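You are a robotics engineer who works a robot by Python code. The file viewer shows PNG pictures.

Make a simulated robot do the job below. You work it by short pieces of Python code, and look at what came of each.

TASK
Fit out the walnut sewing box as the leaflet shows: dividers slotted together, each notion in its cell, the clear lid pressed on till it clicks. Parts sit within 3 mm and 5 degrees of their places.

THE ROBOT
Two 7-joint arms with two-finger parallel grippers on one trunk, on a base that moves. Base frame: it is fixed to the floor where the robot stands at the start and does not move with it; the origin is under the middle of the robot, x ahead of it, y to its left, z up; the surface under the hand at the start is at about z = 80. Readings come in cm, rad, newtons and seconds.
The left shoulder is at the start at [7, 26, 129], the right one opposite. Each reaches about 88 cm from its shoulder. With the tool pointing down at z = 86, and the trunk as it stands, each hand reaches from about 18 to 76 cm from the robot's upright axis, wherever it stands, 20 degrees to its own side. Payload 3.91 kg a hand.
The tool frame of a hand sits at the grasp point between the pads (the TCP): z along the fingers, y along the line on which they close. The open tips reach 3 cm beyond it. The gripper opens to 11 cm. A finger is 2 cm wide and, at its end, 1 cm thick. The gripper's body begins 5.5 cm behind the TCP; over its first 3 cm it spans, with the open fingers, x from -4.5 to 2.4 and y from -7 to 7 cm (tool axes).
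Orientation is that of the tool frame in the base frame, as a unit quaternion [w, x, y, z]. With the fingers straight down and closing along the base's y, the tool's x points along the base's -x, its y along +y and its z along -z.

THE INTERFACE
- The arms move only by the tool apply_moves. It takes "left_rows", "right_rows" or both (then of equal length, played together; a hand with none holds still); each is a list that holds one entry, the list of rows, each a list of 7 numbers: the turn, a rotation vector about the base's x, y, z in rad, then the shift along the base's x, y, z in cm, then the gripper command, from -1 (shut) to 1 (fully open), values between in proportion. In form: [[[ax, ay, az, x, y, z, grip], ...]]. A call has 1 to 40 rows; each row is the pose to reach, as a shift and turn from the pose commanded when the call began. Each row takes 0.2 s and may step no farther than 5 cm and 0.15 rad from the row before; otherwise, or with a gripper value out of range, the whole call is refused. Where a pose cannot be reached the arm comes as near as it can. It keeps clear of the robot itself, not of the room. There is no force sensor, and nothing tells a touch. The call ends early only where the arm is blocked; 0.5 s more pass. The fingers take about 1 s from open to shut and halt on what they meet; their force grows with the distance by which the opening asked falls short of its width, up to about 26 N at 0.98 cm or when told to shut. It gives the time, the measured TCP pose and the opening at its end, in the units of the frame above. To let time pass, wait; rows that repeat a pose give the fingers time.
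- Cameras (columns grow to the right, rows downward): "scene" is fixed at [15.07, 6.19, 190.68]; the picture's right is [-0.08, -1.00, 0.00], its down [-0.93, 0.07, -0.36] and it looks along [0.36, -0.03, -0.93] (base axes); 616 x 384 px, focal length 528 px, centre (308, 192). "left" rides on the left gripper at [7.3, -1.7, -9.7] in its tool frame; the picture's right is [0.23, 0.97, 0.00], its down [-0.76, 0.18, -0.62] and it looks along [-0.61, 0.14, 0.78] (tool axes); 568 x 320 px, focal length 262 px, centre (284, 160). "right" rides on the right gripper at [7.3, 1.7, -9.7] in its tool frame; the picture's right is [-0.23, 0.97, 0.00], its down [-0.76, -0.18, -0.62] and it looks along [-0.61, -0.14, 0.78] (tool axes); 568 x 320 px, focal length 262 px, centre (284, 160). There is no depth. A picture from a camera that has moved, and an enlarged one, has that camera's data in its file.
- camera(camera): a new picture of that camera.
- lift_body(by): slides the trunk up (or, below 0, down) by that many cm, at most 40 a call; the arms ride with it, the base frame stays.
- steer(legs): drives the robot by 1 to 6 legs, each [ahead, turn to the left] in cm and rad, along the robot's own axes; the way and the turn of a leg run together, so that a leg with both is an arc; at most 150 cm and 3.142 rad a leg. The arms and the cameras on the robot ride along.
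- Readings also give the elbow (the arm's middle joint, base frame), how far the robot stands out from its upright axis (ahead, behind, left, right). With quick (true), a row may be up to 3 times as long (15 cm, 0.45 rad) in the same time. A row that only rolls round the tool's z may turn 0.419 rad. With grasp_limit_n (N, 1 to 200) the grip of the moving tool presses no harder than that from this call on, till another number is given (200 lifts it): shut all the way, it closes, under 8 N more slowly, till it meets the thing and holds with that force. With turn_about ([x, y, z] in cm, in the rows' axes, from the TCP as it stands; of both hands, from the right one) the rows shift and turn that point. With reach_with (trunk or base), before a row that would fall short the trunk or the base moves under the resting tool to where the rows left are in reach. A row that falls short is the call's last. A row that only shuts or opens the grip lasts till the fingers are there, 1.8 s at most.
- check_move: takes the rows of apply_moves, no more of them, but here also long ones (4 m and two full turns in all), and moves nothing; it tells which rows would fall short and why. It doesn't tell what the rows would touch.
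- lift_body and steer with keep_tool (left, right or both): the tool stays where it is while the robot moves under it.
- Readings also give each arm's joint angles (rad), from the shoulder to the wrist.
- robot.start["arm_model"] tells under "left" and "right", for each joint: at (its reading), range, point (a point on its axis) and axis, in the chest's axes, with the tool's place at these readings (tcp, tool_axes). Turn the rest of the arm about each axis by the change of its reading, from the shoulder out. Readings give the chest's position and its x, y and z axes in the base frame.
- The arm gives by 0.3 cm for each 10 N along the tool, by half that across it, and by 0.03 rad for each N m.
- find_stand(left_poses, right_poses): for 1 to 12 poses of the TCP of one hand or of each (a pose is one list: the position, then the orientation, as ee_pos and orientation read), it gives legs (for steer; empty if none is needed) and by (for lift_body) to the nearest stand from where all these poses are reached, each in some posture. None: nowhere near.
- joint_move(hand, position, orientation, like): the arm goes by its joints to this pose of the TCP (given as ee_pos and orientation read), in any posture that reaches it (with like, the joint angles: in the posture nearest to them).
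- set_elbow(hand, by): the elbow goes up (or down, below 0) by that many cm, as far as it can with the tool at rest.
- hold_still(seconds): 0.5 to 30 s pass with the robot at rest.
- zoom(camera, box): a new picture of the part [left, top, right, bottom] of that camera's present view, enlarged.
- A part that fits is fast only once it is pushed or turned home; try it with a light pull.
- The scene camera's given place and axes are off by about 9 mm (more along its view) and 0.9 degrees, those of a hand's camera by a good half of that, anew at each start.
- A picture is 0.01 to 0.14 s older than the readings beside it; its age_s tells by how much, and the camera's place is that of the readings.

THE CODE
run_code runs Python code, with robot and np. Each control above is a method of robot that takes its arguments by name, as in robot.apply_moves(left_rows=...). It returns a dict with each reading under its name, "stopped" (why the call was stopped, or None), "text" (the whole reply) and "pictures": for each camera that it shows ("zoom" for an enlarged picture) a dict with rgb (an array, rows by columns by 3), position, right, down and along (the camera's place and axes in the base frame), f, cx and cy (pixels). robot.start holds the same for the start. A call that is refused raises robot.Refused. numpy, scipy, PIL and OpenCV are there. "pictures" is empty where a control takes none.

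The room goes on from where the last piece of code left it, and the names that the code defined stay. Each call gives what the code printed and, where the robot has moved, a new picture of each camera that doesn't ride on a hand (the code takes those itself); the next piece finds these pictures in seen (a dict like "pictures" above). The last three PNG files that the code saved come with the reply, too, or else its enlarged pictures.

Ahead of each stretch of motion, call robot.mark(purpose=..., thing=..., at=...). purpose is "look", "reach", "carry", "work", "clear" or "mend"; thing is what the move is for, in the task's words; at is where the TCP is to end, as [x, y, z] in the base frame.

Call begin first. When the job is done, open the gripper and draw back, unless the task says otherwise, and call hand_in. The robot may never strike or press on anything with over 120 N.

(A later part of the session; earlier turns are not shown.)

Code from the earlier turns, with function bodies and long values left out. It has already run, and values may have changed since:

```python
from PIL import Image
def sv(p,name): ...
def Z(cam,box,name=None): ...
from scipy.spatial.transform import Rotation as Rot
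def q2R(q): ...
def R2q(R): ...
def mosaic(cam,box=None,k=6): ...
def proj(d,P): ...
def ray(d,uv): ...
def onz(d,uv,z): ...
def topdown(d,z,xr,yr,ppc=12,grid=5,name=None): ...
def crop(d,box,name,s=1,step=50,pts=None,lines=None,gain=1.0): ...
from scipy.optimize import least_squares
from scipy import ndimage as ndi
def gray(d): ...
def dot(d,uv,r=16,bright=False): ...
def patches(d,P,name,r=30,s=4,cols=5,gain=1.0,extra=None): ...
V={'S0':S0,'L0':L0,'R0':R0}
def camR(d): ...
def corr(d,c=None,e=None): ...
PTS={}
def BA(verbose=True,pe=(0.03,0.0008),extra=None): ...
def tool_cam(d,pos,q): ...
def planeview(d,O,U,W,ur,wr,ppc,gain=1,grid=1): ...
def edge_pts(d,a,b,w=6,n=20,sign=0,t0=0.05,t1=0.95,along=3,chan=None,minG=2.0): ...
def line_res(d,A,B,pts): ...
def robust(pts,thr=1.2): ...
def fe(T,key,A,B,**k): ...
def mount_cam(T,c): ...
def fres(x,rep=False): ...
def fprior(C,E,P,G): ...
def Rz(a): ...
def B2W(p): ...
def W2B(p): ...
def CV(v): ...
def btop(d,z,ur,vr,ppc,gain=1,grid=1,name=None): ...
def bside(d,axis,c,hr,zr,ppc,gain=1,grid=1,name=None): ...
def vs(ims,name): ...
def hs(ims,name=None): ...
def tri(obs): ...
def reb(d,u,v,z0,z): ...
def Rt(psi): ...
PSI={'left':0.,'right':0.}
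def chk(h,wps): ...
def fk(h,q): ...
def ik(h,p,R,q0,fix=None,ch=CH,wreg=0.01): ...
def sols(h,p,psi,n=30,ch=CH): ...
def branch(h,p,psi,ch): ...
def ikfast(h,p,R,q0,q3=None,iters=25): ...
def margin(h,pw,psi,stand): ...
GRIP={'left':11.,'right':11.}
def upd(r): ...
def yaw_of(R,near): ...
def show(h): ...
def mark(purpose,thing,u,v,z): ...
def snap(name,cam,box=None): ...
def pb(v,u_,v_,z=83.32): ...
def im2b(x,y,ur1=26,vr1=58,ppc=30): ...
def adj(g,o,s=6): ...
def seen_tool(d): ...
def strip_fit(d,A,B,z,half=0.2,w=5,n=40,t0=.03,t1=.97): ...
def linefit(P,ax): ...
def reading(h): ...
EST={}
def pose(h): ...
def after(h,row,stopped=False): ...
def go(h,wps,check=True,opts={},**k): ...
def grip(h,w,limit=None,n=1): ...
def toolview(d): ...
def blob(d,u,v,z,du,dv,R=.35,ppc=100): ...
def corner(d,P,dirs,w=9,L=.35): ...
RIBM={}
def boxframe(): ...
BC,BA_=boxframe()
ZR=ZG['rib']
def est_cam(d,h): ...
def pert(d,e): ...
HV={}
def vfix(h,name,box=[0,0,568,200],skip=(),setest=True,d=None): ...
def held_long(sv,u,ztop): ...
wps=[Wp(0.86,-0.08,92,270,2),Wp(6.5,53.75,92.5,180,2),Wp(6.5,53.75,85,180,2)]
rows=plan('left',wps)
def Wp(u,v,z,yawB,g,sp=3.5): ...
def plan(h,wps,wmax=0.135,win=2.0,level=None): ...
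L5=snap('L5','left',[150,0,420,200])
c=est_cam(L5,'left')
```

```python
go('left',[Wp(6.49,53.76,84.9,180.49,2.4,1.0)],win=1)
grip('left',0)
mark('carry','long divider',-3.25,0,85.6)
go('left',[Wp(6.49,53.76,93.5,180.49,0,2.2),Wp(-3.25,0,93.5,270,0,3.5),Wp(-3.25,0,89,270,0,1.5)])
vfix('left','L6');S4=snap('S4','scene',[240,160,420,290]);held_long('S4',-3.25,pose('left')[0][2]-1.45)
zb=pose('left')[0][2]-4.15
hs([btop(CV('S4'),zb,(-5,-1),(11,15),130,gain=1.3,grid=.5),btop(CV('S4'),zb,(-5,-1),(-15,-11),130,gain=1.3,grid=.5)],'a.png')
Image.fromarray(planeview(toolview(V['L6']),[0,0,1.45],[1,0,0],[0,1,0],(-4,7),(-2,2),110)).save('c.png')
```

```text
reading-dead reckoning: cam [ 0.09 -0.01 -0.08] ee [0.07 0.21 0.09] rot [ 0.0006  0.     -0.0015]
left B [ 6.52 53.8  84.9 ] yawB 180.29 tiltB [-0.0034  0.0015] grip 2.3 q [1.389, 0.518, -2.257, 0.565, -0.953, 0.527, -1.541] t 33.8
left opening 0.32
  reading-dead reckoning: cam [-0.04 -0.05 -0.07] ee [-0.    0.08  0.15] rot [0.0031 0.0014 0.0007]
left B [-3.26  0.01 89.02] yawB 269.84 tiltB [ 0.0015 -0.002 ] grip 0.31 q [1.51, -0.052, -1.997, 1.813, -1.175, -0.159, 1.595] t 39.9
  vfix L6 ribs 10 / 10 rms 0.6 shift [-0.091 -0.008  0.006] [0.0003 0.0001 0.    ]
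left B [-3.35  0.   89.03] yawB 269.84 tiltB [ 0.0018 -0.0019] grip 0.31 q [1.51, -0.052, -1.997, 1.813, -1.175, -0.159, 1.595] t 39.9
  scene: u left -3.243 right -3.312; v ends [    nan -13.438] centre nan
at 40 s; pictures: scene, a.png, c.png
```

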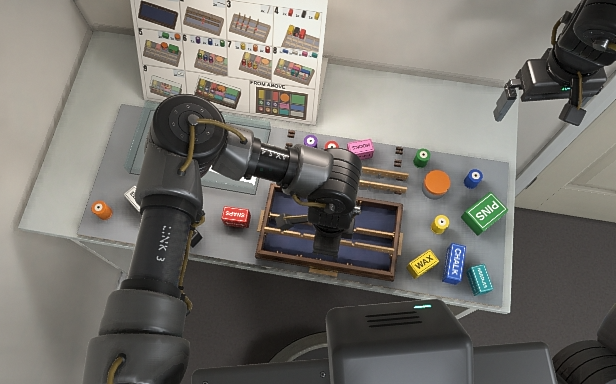

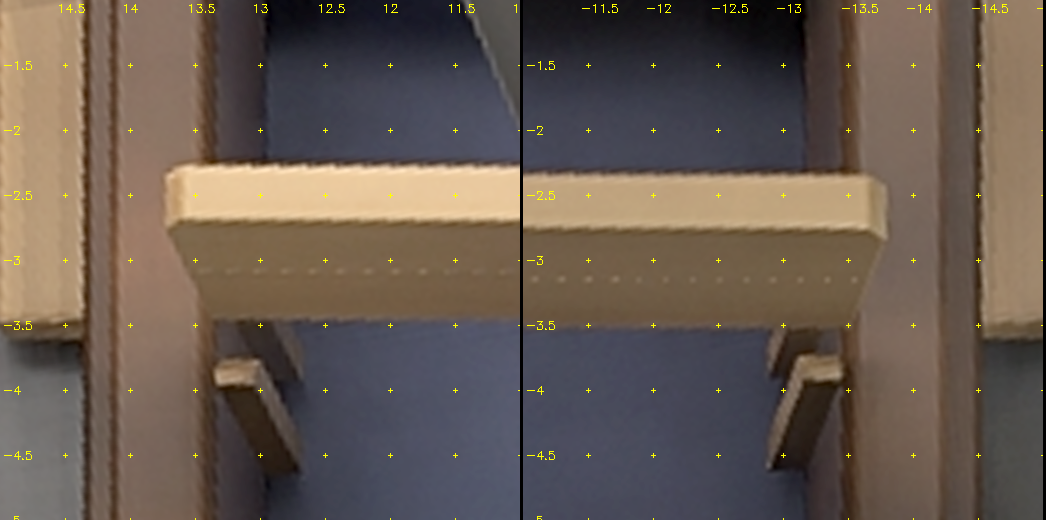

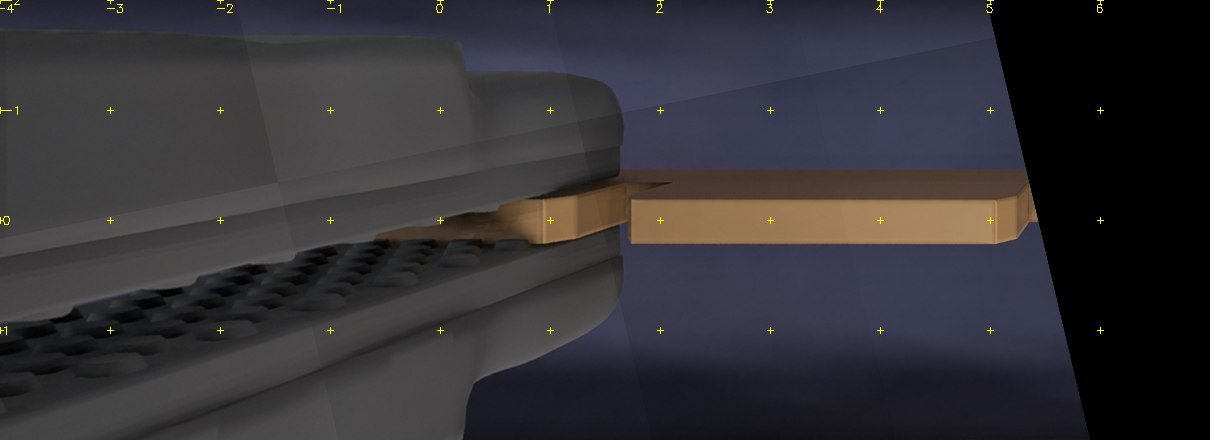

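```python
go('left',[Wp(-3.26,0.06,88.5,270,0,.35),Wp(-3.26,0.06,87.5,270,0,.4)],win=0.5)
vfix('left','L6');S4=snap('S4','scene',[240,160,420,290])
hs([btop(CV('S4'),84.03,(-5,-1),(11,15),130,gain=1.3,grid=.5),btop(CV('S4'),84.03,(-5,-1),(-15,-11),130,gain=1.3,grid=.5)],'a.png')
Image.fromarray(planeview(toolview(V['L6']),[0,0,1.45],[1,0,0],[0,1,0],(-4,7),(-2,2),110)).save('c.png')
```

```text
reading-dead reckoning: cam [0.01 0.01 0.01] ee [-0.02 -0.12  0.  ] rot [-0.0014  0.0012 -0.0001]
left B [-3.26  0.06 87.5 ] yawB 269.83 tiltB [ 0.0004 -0.0007] grip 0.31 q [1.484, -0.059, -2.032, 1.777, -1.141, -0.178, 1.566] t 41.2
  vfix L6 ribs 9 / 9 rms 0.5 shift [-0.012  0.002 -0.   ] [ 0.0007 -0.0003  0.0002]
left B [-3.27  0.06 87.5 ] yawB 269.84 tiltB [ 0.0011 -0.001 ] grip 0.31 q [1.484, -0.059, -2.032, 1.777, -1.141, -0.178, 1.566] t 41.2
at 41 s; pictures: scene, a.png, c.png
```

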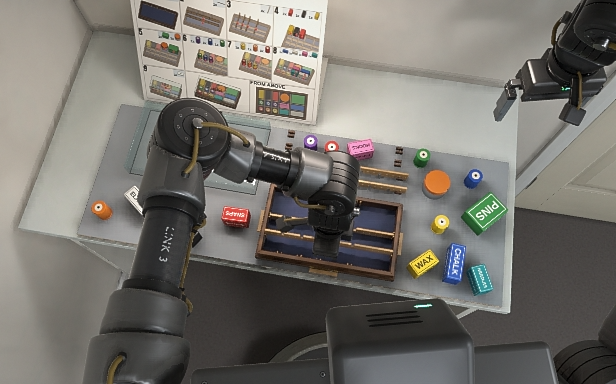

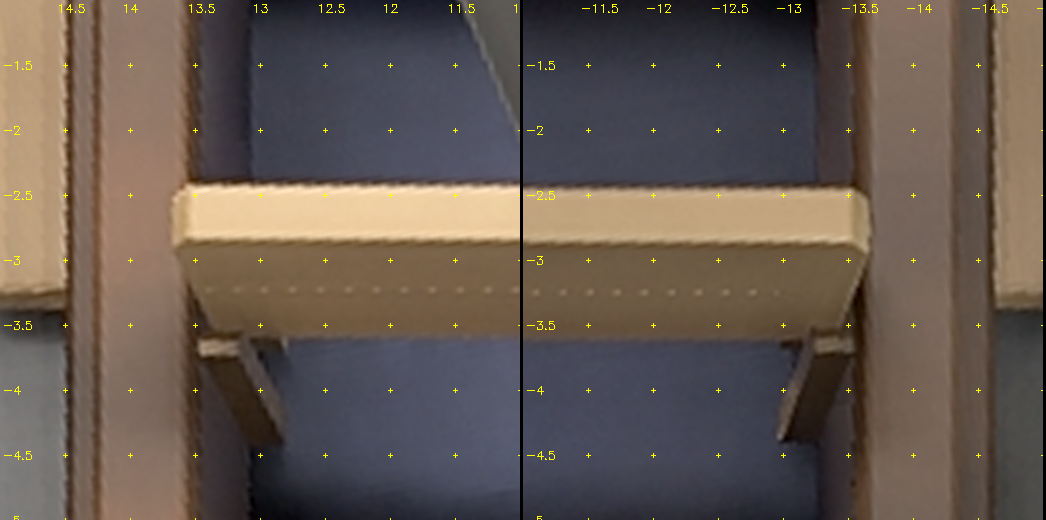

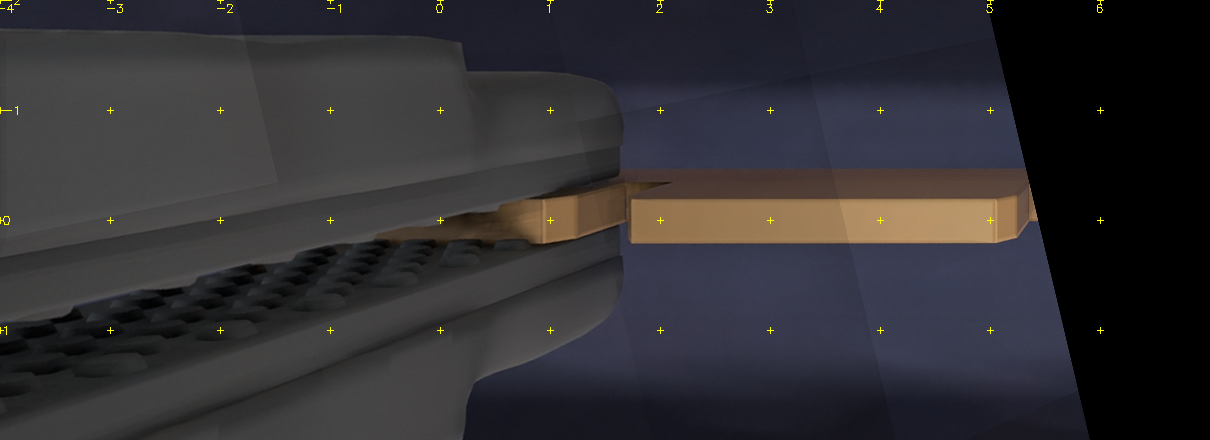

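```python
mark('work','long divider',-3.25,0.06,85.45)
go('left',[Wp(-3.26,0.06,85.25,270,0,.6)],win=1)
vfix('left','L6',setest=False)
for k in('D1l','D1r','D2l','D2r','D3l','D3r','D4l','D4r','purple','red','green','blue','yellow','orange'): print(k,np.round(W2B(PTS[k]),2),end='; ')
DC={i:(W2B(PTS['D%dl'%i])+W2B(PTS['D%dr'%i]))/2-[.2,0,0] for i in(1,2,3,4)};print(DC)
mark('clear','long divider',-3.25,0.06,90)
grip('left',1.5)
mark('reach','short divider',DC[1][0],DC[1][1]-1.2,85.3)
go('left',[Wp(-3.26,0.06,90.5,270,1.5,2.2),Wp(DC[1][0],DC[1][1]-1.2,91,270,1.5,3.5),Wp(DC[1][0],DC[1][1]-1.2,88.6,270,1.5,1.2)])
L7=snap('L7','left',[0,0,568,200]);c=est_cam(L7,'left')
btop(c,83.45,(6,22),(-2,14),60,name='a.png');crop(L7,[0,0,3408,1200],'b.png',s=.45,step=100,gain=1.3)
S5=snap('S5','scene',[240,160,420,290]);btop(CV('S5'),84.1,(-9,9),(-15,15),46,gain=1.3,name='c.png');
```

```text
reading-dead reckoning: cam [0.15 0.04 0.17] ee [ 0.18 -0.04  0.28] rot [-0.0009 -0.0033  0.0003]
left B [-3.25  0.06 85.27] yawB 269.86 tiltB [ 0.0002 -0.0043] grip 0.31 q [1.44, -0.065, -2.056, 1.73, -1.121, -0.202, 1.527] t 42.7
  vfix L6 ribs 6 / 6 rms 0.5 shift [0.012 0.015 0.171] [0.     0.0003 0.0015]
D1l [15.48 15.08 83.45]; D1r [15.49  0.91 83.45]; D2l [12.18 15.08 83.45]; D2r [12.2   0.92 83.45]; D3l [15.49 -0.9  83.45]; D3r [ 15.5  -15.09  83.45]; D4l [12.19 -0.9  83.45]; D4r [ 12.2  -15.1   83.45]; purple [19.08  7.52 84.99]; red [18.4   2.64 84.98]; green [ 19.95 -17.61  84.98]; blue [ 16.87 -29.23  84.98]; yellow [  5.11 -22.93  84.98]; orange [-4.09 49.6  84.99]; {1: array([15.28432688,  7.99369698, 83.45371171]), 2: array([11.98657952,  7.99911385, 83.45353495]), 3: array([15.2909095 , -7.99434762, 83.45408312]), 4: array([11.99421143, -8.00047075, 83.45398652])}
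left opening 1.52
  reading-dead reckoning: cam [ 0.21  0.08 -0.18] ee [0.18 0.05 0.09] rot [0.0003 0.0013 0.0009]
left B [15.4   6.83 88.58] yawB 269.91 tiltB [ 0.0005 -0.0029] grip 1.52 q [1.503, -0.129, -2.121, 0.96, -1.079, 0.239, 0.918] t 47.5
L7 cam in tool [ 7.3   -1.657 -9.736] [-0.6055  0.141   0.7832] [0.2269 0.9739 0.0002]
at 48 s; pictures: scene, a.png, b.png, c.png
```

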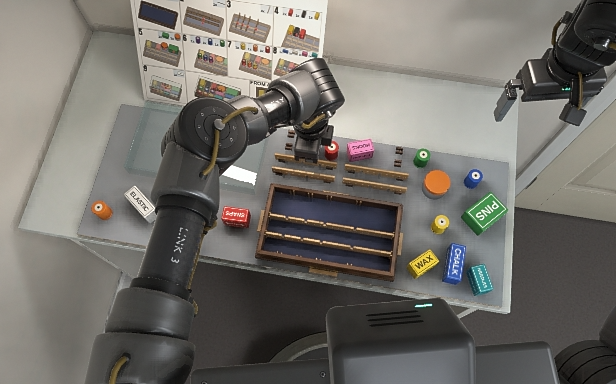

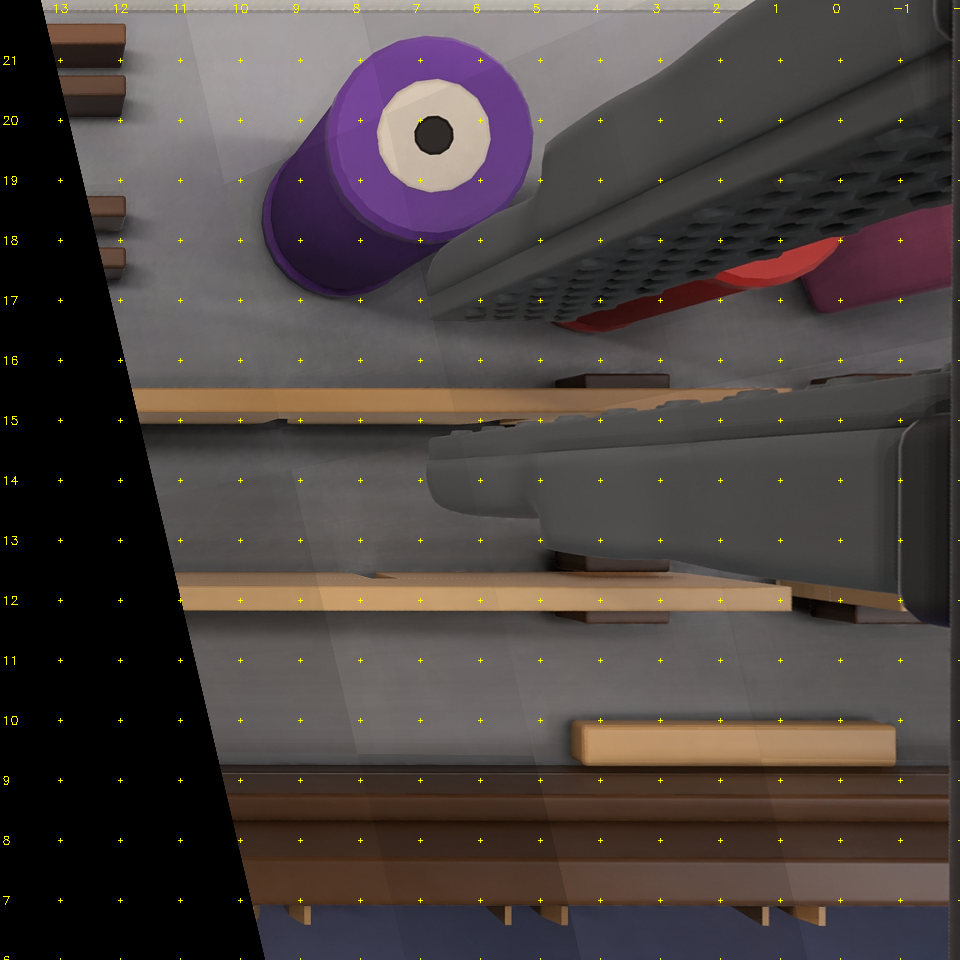

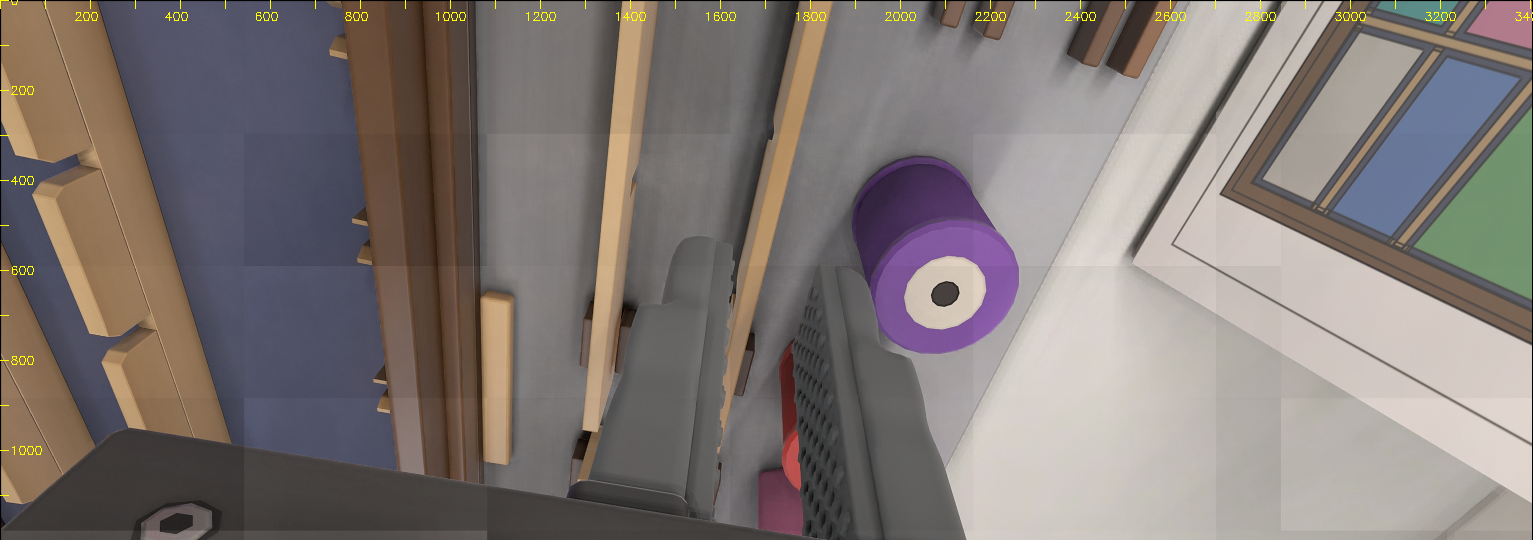

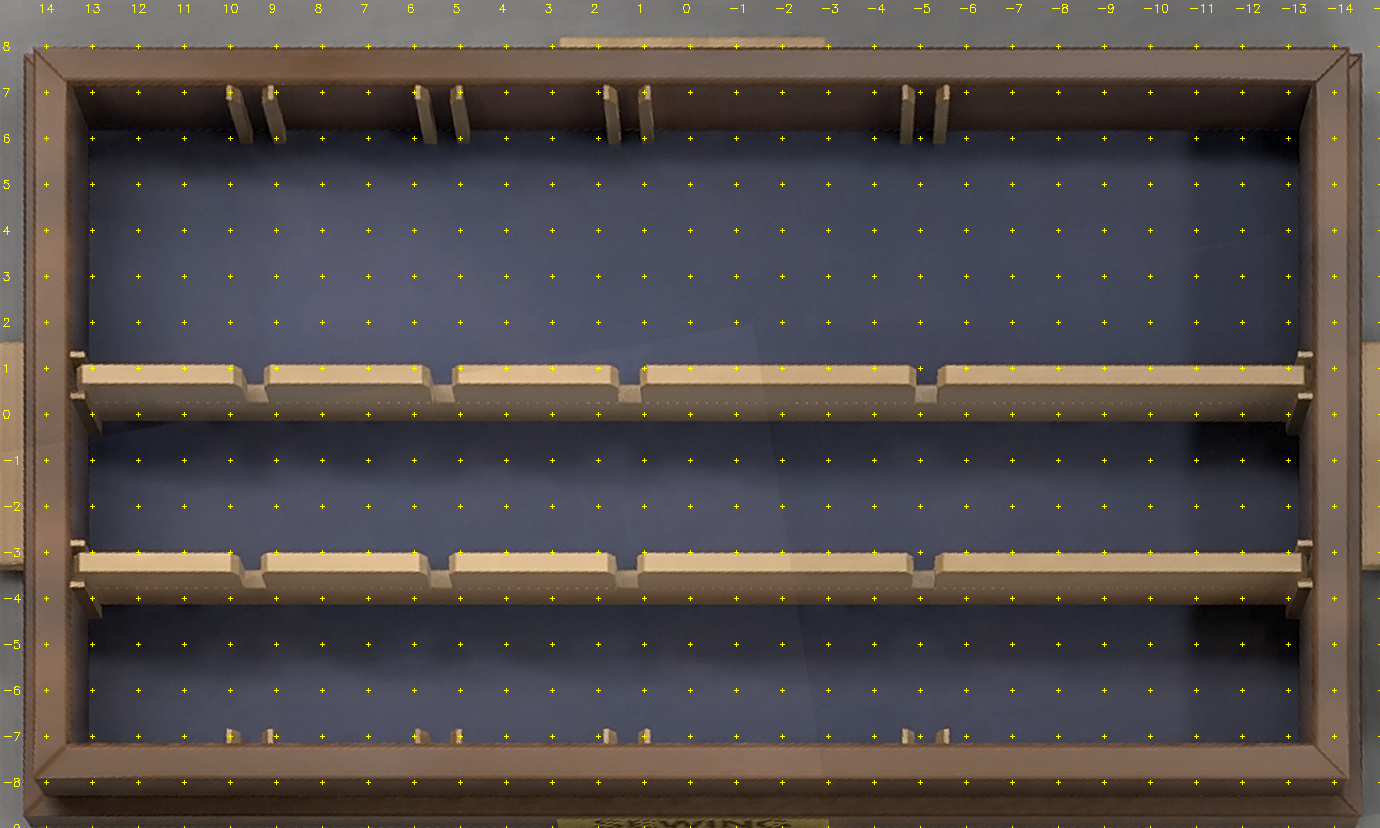

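```python
DOTS={k:PTS[k].copy() for k in('purple','red','green','blue','yellow','orange')}
def vfix(h,name,box=[0,0,568,200],skip=(),setest=True,d=None,extra={}):
    if d is None: d=mosaic(h,box);V[name]=d
    c=est_cam(d,h);obs=dict(extra)
    vis=lambda P:(P-c['position'])@c['along']>0 and 40<proj(c,P)[0]<3370 and 30<proj(c,P)[1]<1160
    for k,(u,vv,du,dv) in RIBM.items():
        P=B2W([u,vv,ZR])
        if k in skip or not vis(P): continue
        uv,sc=blob(c,u,vv,ZR,du,dv,R=.45)
        if uv is not None and sc>8: obs[k]=(P,uv)
    for k,P in DOTS.items():
        if k in skip or not vis(P): continue
        b=W2B(P);im=btop(c,b[2],(b[0]-.8,b[0]+.8),(b[1]-.8,b[1]+.8),50,grid=0)
        if im.mean(2).min()==0 or np.percentile(im.mean(2),70)<110: continue
        try: x,y=dot({'rgb':np.pad(im,((20,20),(20,20),(0,0)),mode='edge')},(60,60),30)
        except Exception: continue
        obs[k]=(P,tuple(proj(c,B2W([b[0]+.8-(y-20)/50,b[1]+.8-(x-20)/50,b[2]]))))
    ks=list(obs)
    if len(ks)<2: print('few marks',ks);HV[name]=c;return c
    P=np.array([obs[k][0] for k in ks]);U=np.array([obs[k][1] for k in ks])
    dl=np.array([onz(c,u_,p_[2])-p_ for u_,p_ in zip(U,P)]);best=max(range(len(ks)),key=lambda i:(np.linalg.norm(dl-dl[i],axis=1)<.1).sum()-.01*np.linalg.norm(dl[i]))
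    m=np.linalg.norm(dl-dl[best],axis=1)<.15
    for it in range(3):
        f=lambda e:np.r_[((proj(pert(c,e),P[m])-U[m])/1.2).ravel(),e[:3]/[.15,.15,.1],e[3:]/.0012]
        s=least_squares(f,np.zeros(6),loss='soft_l1',x_scale=[.1]*3+[.001]*3)
        er=np.linalg.norm(proj(pert(c,s.x),P)-U,axis=1);m=er<4
        if m.sum()<2: break
    c2=pert(c,s.x);p,R=seen_tool(c2);HV[name]=c2
    print('  vfix',name,[k for k,mm in zip(ks,m) if mm],'of',len(ks),'rms %.1f'%np.sqrt((er[m]**2).mean()),'shift',np.round((p-pose(h)[0])@Rz(BA_),3),np.round(s.x[3:]@Rz(BA_),4))
    if setest and m.sum()>=3: EST[h]=[p,R,.015**2];show(h)
    return c2
vfix('left','L7',d=L7,skip=[k for k in RIBM if k[1]=='b'],extra={'D2r':(PTS['D2r'],tuple(proj(c,B2W([12.23,0.81,83.45]))))})
c=HV['L7'];btop(c,83.45,(6,22),(-2,14),60,name='a.png');
```

```text
vfix L7 ['D2r', 'purple'] of 2 rms 0.5 shift [-0.035  0.048 -0.049] [ 0.0003 -0.0001 -0.0004]
at 48 s; pictures: a.png
```

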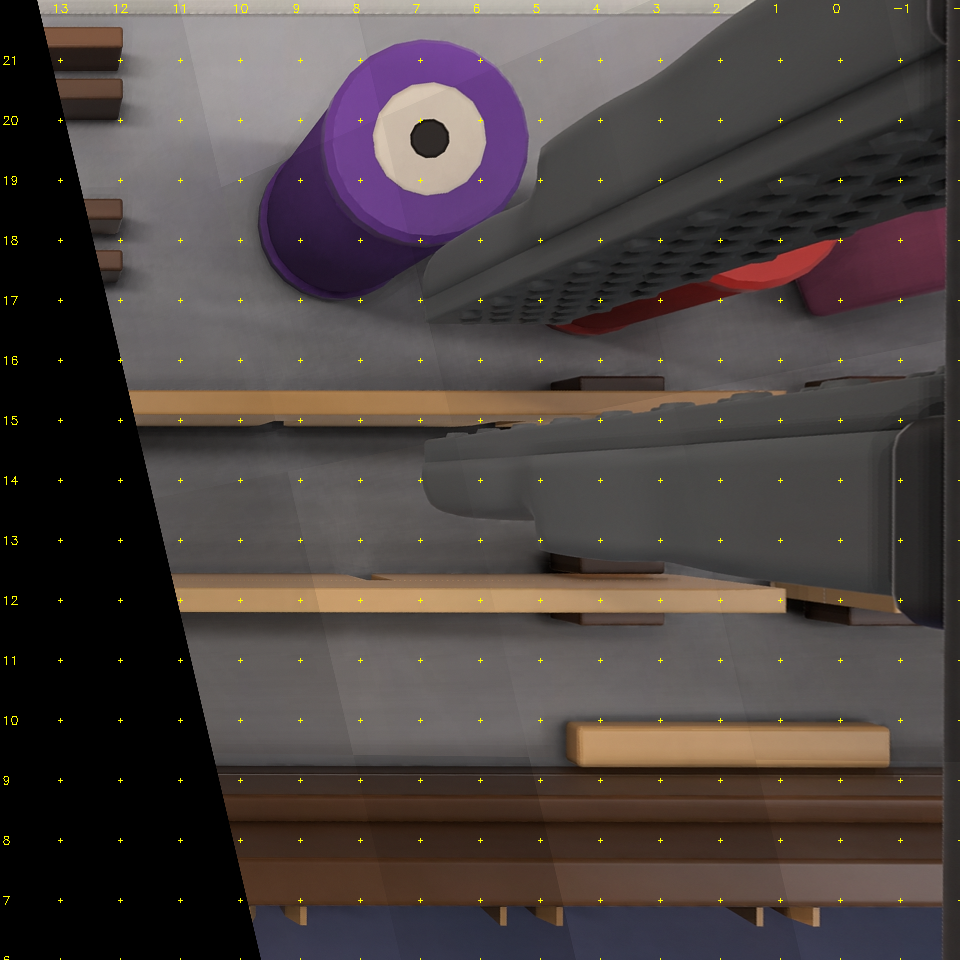

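```python
def set_est(h,c): p,R=seen_tool(c);EST[h]=[p,R,.02**2]
set_est('left',HV['L7'])
go('left',[Wp(DC[1][0],DC[1][1]-1.2,85.3,270,1.5,.9)],win=1)
grip('left',0)
mark('carry','short divider',-1.2,9.6,85.85)
go('left',[Wp(DC[1][0],DC[1][1]-1.2,91.8,270,0,2),Wp(-1.2,9.6,91.8,180,0,3.5),Wp(-1.2,9.6,89.15,180,0,1.2)])
def check_short(h,v0,zt):
    """zt: top of the divider below the TCP"""
    vfix(h,'H');snap('SS','scene',[240,160,420,290]);p=W2B(pose(h)[0]);zb=p[2]-zt-2.7
    hs([btop(CV('SS'),zb,(-8.5,10),(v0-2.5,v0+2.5),52,gain=1.3),btop(CV('SS'),p[2]-zt,(-8.5,10),(v0-2.5,v0+2.5),52,gain=1.3),btop(HV['H'],84.05,(-9,9.5),(v0-6,v0+6),52,gain=1.3)],'a.png')
    T=toolview(V['H']);sg=-1 if h=='left' else 1
    vs([planeview(T,[0,0,zt],[1,0,0],[0,1,0],(-4,7),(-2,2),110),planeview(T,[0,.2*sg,0],[1,0,0],[0,0,1],(-4,7),(0,5.5),110,gain=1.4)],'c.png')
    d=CV('SS');z=p[2]-zt;out=[]
    for seg in(((-7,v0),(-4.2,v0)),((4.5,v0),(7,v0))):
        try:
            Ps_=strip_fit(d,*seg,z,w=6,n=16);out.append(round(float(np.mean([P[:,1].mean() for P in Ps_])),3))
        except Exception as e: out.append(None)
    print('  scene v at front/back',out)
check_short('left',9.6,1.85)
```

```text
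reading-dead reckoning: cam [ 0.06 -0.03  0.06] ee [ 0.   -0.11  0.28] rot [-0.0004  0.0008 -0.0005]
left B [15.29  6.78 85.32] yawB 269.86 tiltB [ 0.0005 -0.0023] grip 1.52 q [1.438, -0.161, -2.154, 0.871, -1.044, 0.239, 0.883] t 49.4
left opening 0.3
  reading-dead reckoning: cam [-0.01 -0.29  0.02] ee [-0.01 -0.03  0.06] rot [ 0.0011 -0.0013  0.0004]
left B [-1.21  9.51 89.17] yawB 179.88 tiltB [-0.0012 -0.0018] grip 0.3 q [1.639, 0.122, -2.204, 1.869, -0.949, -0.11, -0.133] t 54.5
  vfix H ['rf2-1', 'rf2+1', 'rl0-1', 'rl0+1', 'rl1-1', 'rr1-1', 'rl1+1'] of 7 rms 0.5 shift [ 0.028 -0.033  0.04 ] [-0.0003 -0.0001  0.001 ]
left B [-1.18  9.48 89.21] yawB 179.94 tiltB [-0.0015 -0.0019] grip 0.3 q [1.639, 0.122, -2.204, 1.869, -0.949, -0.11, -0.133] t 54.5
code44:17: RuntimeWarning: Mean of empty slice.
  Ps_=strip_fit(d,*seg,z,w=6,n=16);out.append(round(float(np.mean([P[:,1].mean() for P in Ps_])),3))
numpy/_core/_methods.py:144: RuntimeWarning: invalid value encountered in scalar divide
  ret = ret.dtype.type(ret / rcount)
  scene v at front/back [9.453, nan]
at 55 s; pictures: scene, a.png, c.png
```

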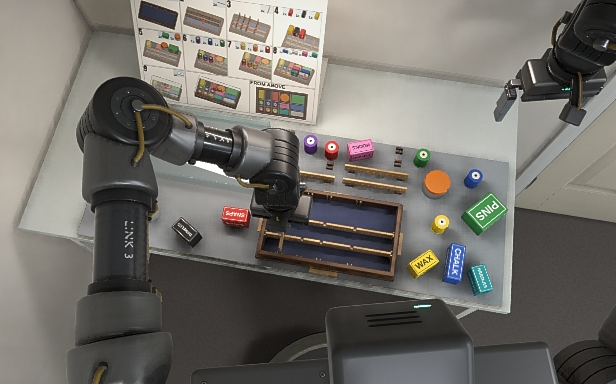

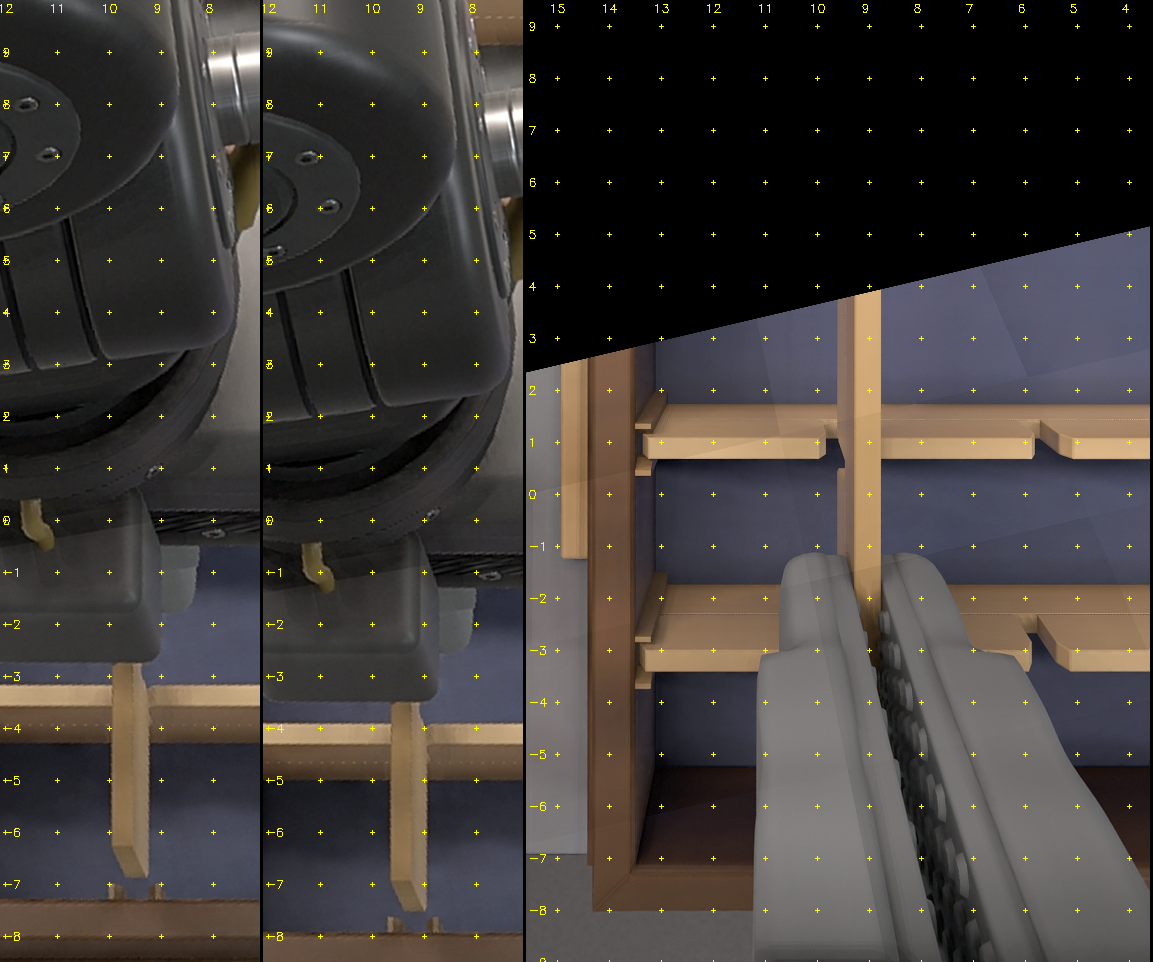

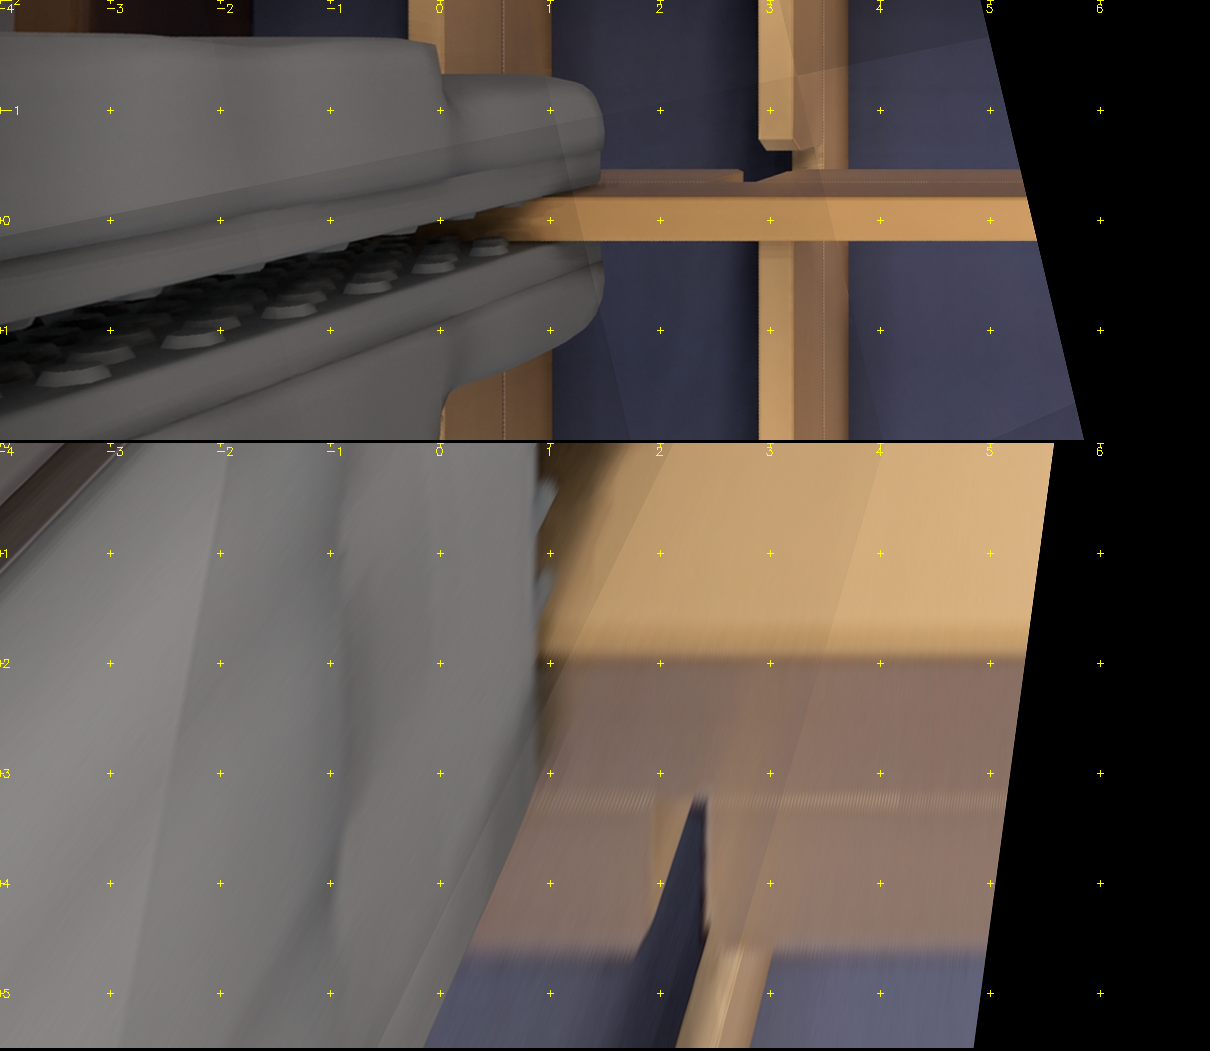

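```python
go('left',[Wp(-1.34,9.59,88.9,180,0,.3),Wp(-1.34,9.59,87.9,180,0,.4)],win=0.5)
check_short('left',9.6,1.85)
```

```text
reading-dead reckoning: cam [-0.02 -0.03 -0.  ] ee [-0.05  0.02 -0.05] rot [-0.0013 -0.001   0.0009]
left B [-1.34  9.59 87.9 ] yawB 179.99 tiltB [-0.0028 -0.0029] grip 0.3 q [1.571, 0.134, -2.19, 1.829, -0.965, -0.152, -0.175] t 56.0
  vfix H ['rf2+1', 'rl0-1', 'rl0+1', 'rl1-1', 'rl1+1'] of 5 rms 0.3 shift [-0.002  0.06  -0.106] [ 0.0002 -0.0002  0.0003]
left B [-1.34  9.65 87.79] yawB 180.00 tiltB [-0.0026 -0.0031] grip 0.3 q [1.571, 0.134, -2.19, 1.829, -0.965, -0.152, -0.175] t 56.0
  scene v at front/back [9.579, nan]
at 56 s; pictures: scene, a.png, c.png
```

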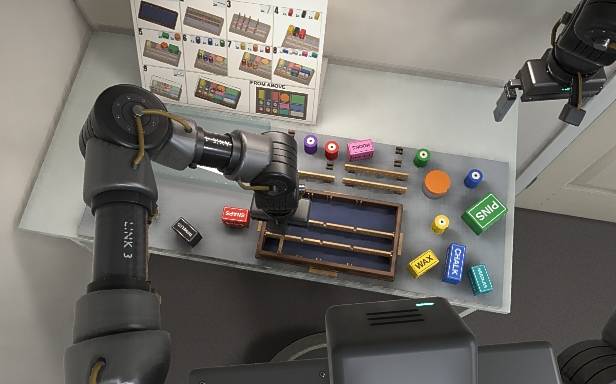

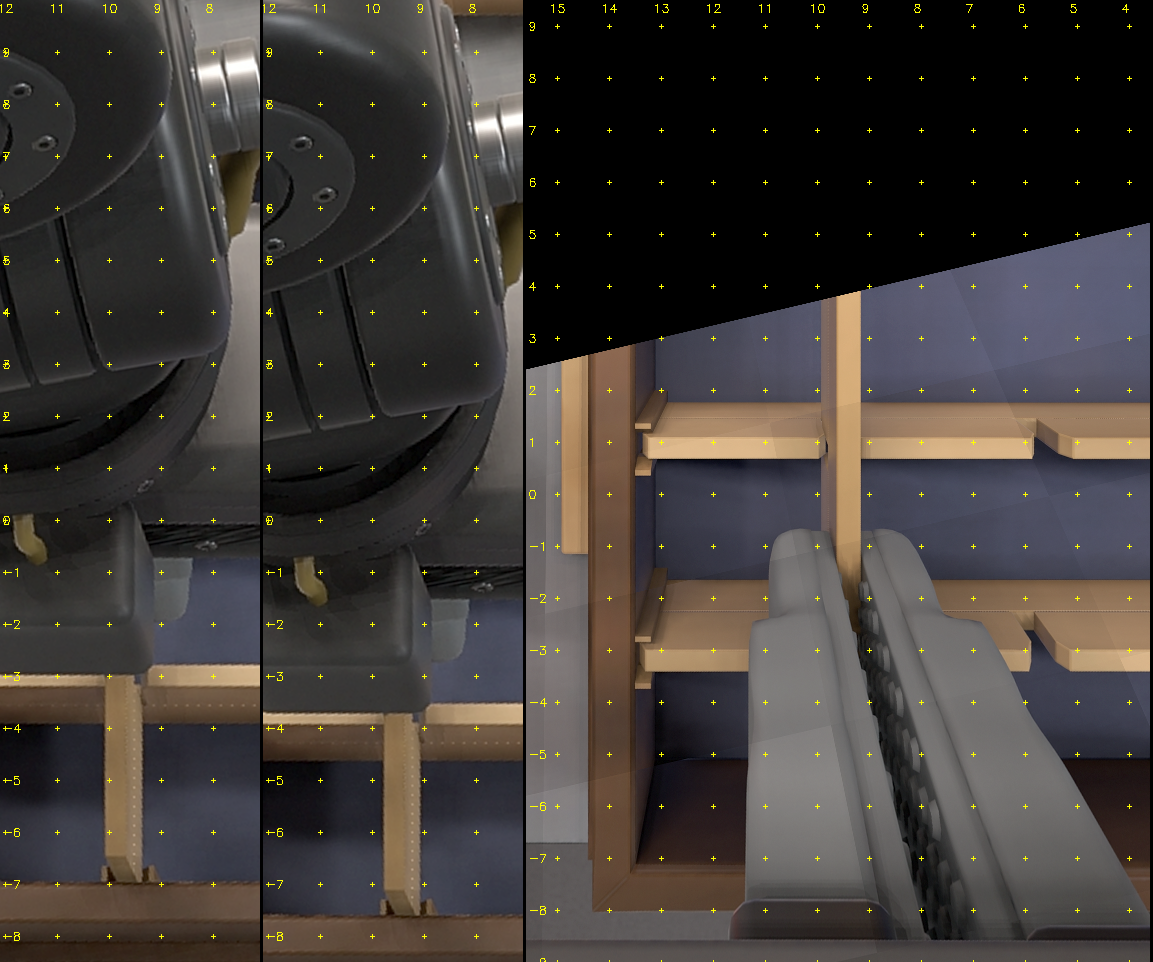

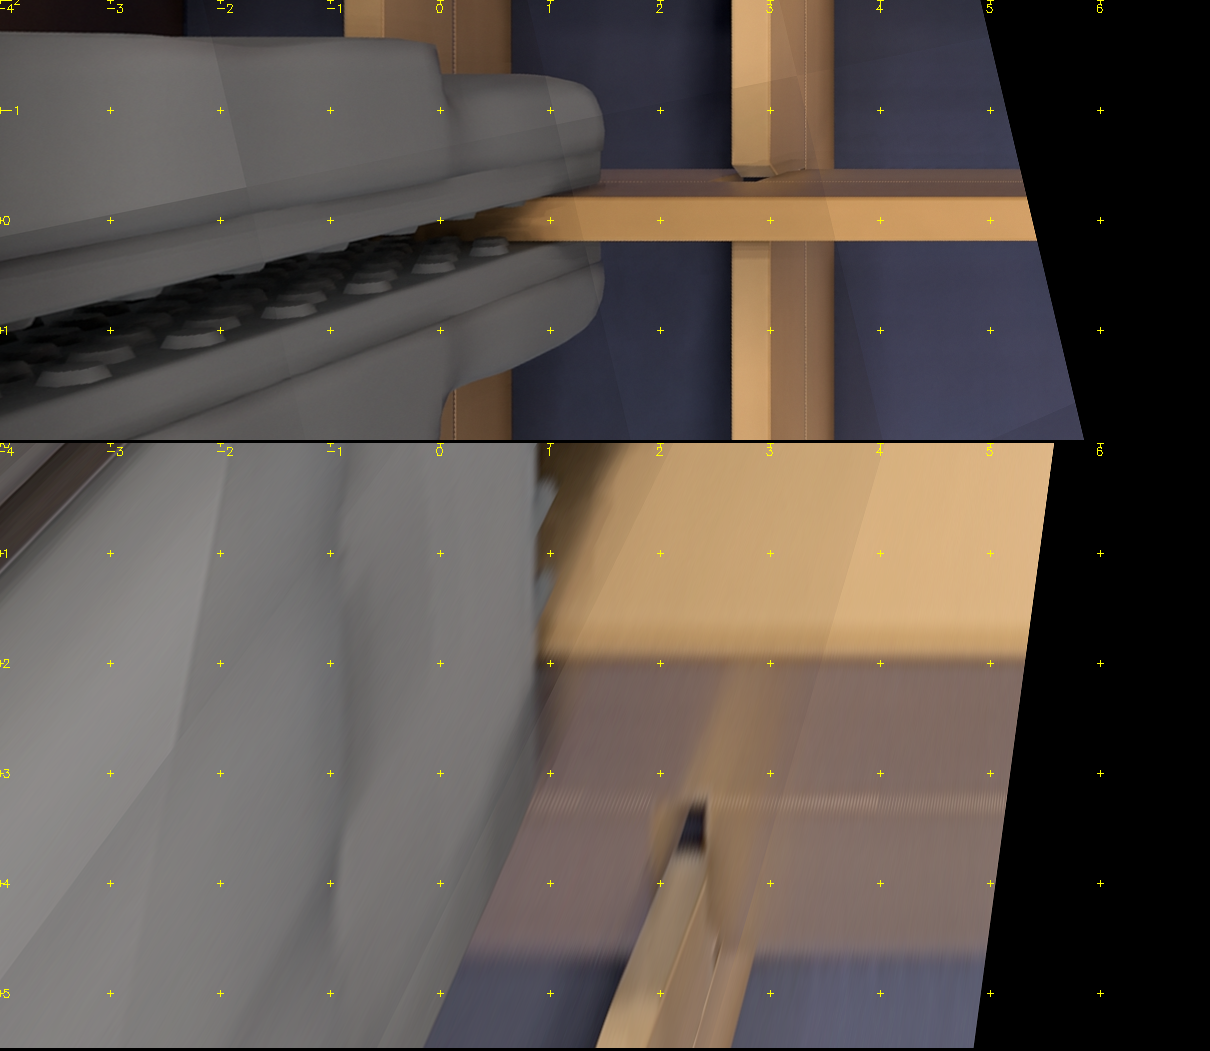

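```python
mark('work','short divider',-1.34,9.6,85.85)
go('left',[Wp(-1.34,9.61,85.62,180,0,.5)],win=1)
vfix('left','H',setest=False)
T=toolview(V['H'])
vs([planeview(T,[0,0,1.85],[1,0,0],[0,1,0],(-4,7),(-2,2),110)],'c.png')
```

```text
reading-dead reckoning: cam [-0.09 -0.18  0.23] ee [-0.08  0.    0.57] rot [ 0.0021  0.0006 -0.002 ]
left B [-1.42  9.52 86.02] yawB 179.89 tiltB [-0.0005 -0.0026] grip 0.3 q [1.531, 0.124, -2.204, 1.785, -0.949, -0.169, -0.202] t 57.5
  vfix H ['rl0-1', 'rl0+1', 'rl1-1', 'rl1+1'] of 4 rms 0.6 shift [ 0.021  0.049 -0.045] [ 0.     -0.0002  0.0005]
at 57 s; pictures: scene, c.png
```

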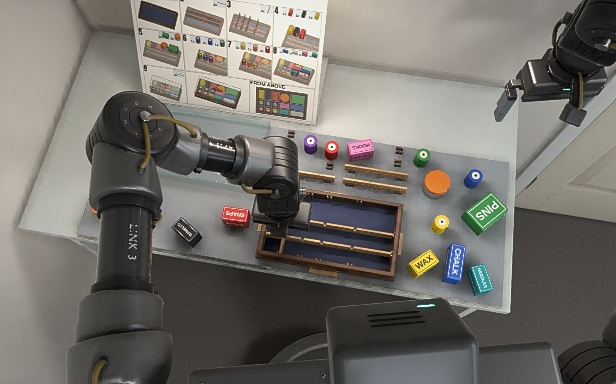

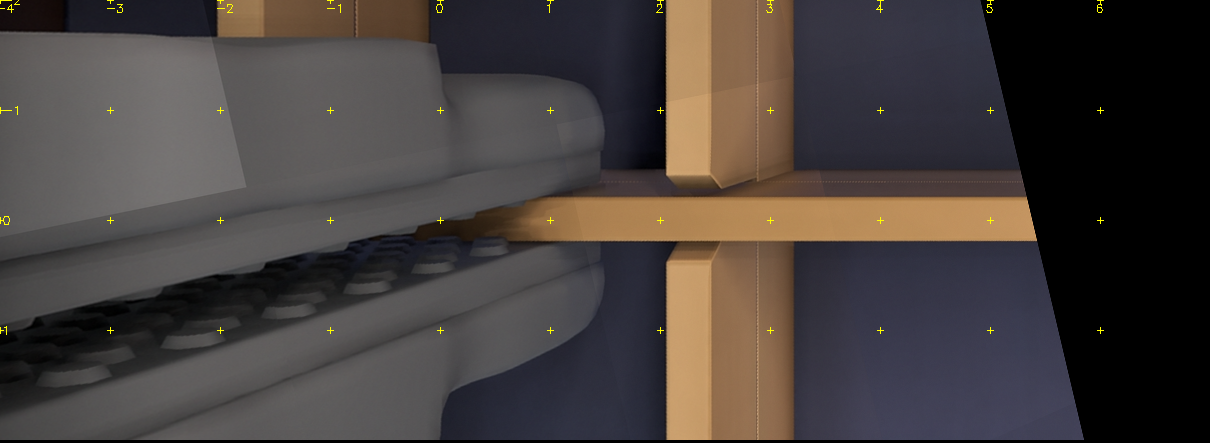

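```python
def after(h,row,stopped=False,contact=False):
    p,R,var=EST[h];pc,Rc,pe=reading(h);m=(pc+pe)/2-[0,0,.04]
    dist=np.linalg.norm(row[3:6])+15*np.linalg.norm(row[:3])
    p=p+np.array(row[3:6]);var+=min(.08,.004*dist+.005)**2
    print('  reading-dead reckoning:',np.round((m-p)@Rz(BA_),2))
    if stopped or(not contact and np.linalg.norm(m-p)>.35): var=1.
    K=0 if(contact and not stopped) else var/(var+.07**2);EST[h]=[p+K*(m-p),Rc,var*(1-K)]
def go(h,wps,check=True,opts={},contact=False,**k):
    rows=plan(h,wps,**k)
    assert len(rows)<=40,len(rows)
    if check:
        c=robot.check_move(**{h+'_rows':[rows]})
        if 'fall short' in c['text']: print(c['text']); raise RuntimeError('short')
    r=upd(robot.apply_moves(**{h+'_rows':[rows]},**opts)); PSI[h]=wps[-1][1];GRIP[h]=wps[-1][2]
    if 'short' in r['text']: print(r['text'])
    after(h,rows[-1],bool(r.get('stopped')),contact);show(h)
    if r.get('stopped'): raise RuntimeError(r['stopped'])
    return r
EST['left'][0]=B2W([-1.34,9.61,85.62])
mark('clear','short divider',-1.34,9.6,90)
grip('left',1.6)
mark('reach','short divider',DC[2][0],DC[2][1]+1.2,85)
go('left',[Wp(-1.34,9.61,90.5,180,1.6,2.2),Wp(DC[2][0],DC[2][1]+1.2,90.5,90,1.8,3.5),Wp(DC[2][0],DC[2][1]+1.2,87.8,90,1.8,1.2)])
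c=vfix('left','H');btop(c,83.45,(4,22),(2,18),55,name='a.png');
```

```text
left opening 1.6
  reading-dead reckoning: [-0.02 -0.08  0.08]
left B [11.97  9.15 87.86] yawB 89.96 tiltB [0.0016 0.0049] grip 1.79 q [1.55, -0.035, -2.215, 1.215, -0.955, 0.194, -2.073] t 62.5
  vfix H ['rb0-1', 'rf0-1', 'rb0+1', 'rf0+1', 'rb1-1', 'rb1+1', 'rl0-1', 'rl0+1'] of 9 rms 0.6 shift [ 0.012 -0.058  0.006] [-0.0003 -0.0001  0.002 ]
left B [11.98  9.09 87.86] yawB 90.08 tiltB [0.0013 0.0048] grip 1.79 q [1.55, -0.035, -2.215, 1.215, -0.955, 0.194, -2.073] t 62.5
at 62 s; pictures: scene, a.png
```

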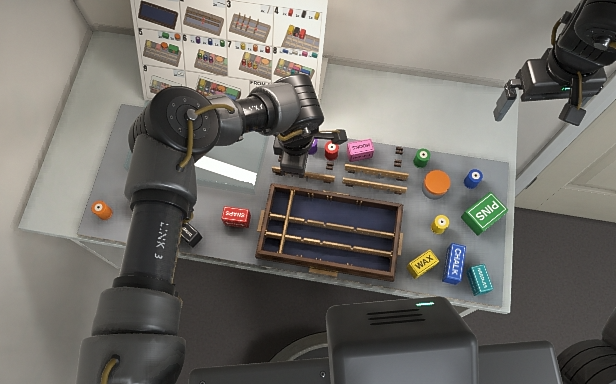

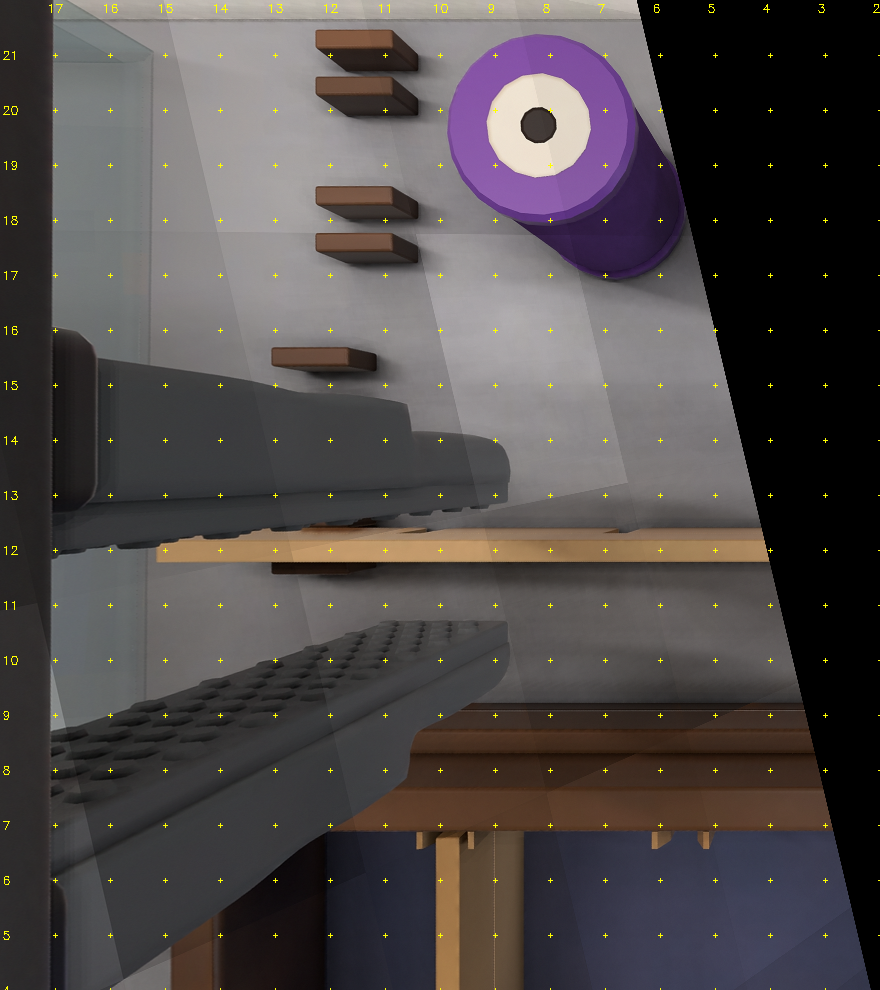

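```python
go('left',[Wp(DC[2][0],DC[2][1]+1.2,85.0,90,1.8,.9)],win=1)
grip('left',0)
mark('carry','short divider',-1.2,5.5,85.6)
go('left',[Wp(DC[2][0],DC[2][1]+1.2,91.3,90,0,2),Wp(-1.2,5.5,91.3,180,0,3.5),Wp(-1.2,5.5,88.85,180,0,1.2)])
check_short('left',5.5,1.55)
```

```text
reading-dead reckoning: [-0.    0.11 -0.08]
left B [11.99  9.21 84.99] yawB 90.04 tiltB [0.0037 0.0046] grip 1.79 q [1.492, -0.054, -2.243, 1.145, -0.923, 0.187, -2.103] t 63.7
left opening 0.33
  reading-dead reckoning: [ 0.01  0.05 -0.04]
left B [-1.2   5.53 88.83] yawB 179.90 tiltB [-0.0044  0.0021] grip 0.32 q [1.459, 0.105, -1.951, 1.784, -1.206, -0.188, -0.159] t 68.7
  vfix H ['rf0-1', 'rf0+1', 'rf3-1', 'rf3+1', 'rl0-1', 'rl0+1', 'rl1-1', 'rr1-1', 'rl1+1', 'rr1+1'] of 10 rms 0.3 shift [0.02  0.053 0.028] [ 0.0005 -0.0001  0.0023]
left B [-1.18  5.58 88.85] yawB 180.03 tiltB [-0.004  0.002] grip 0.32 q [1.459, 0.105, -1.951, 1.784, -1.206, -0.188, -0.159] t 68.7
  scene v at front/back [5.4, 5.57]
at 69 s; pictures: scene, a.png, c.png
```

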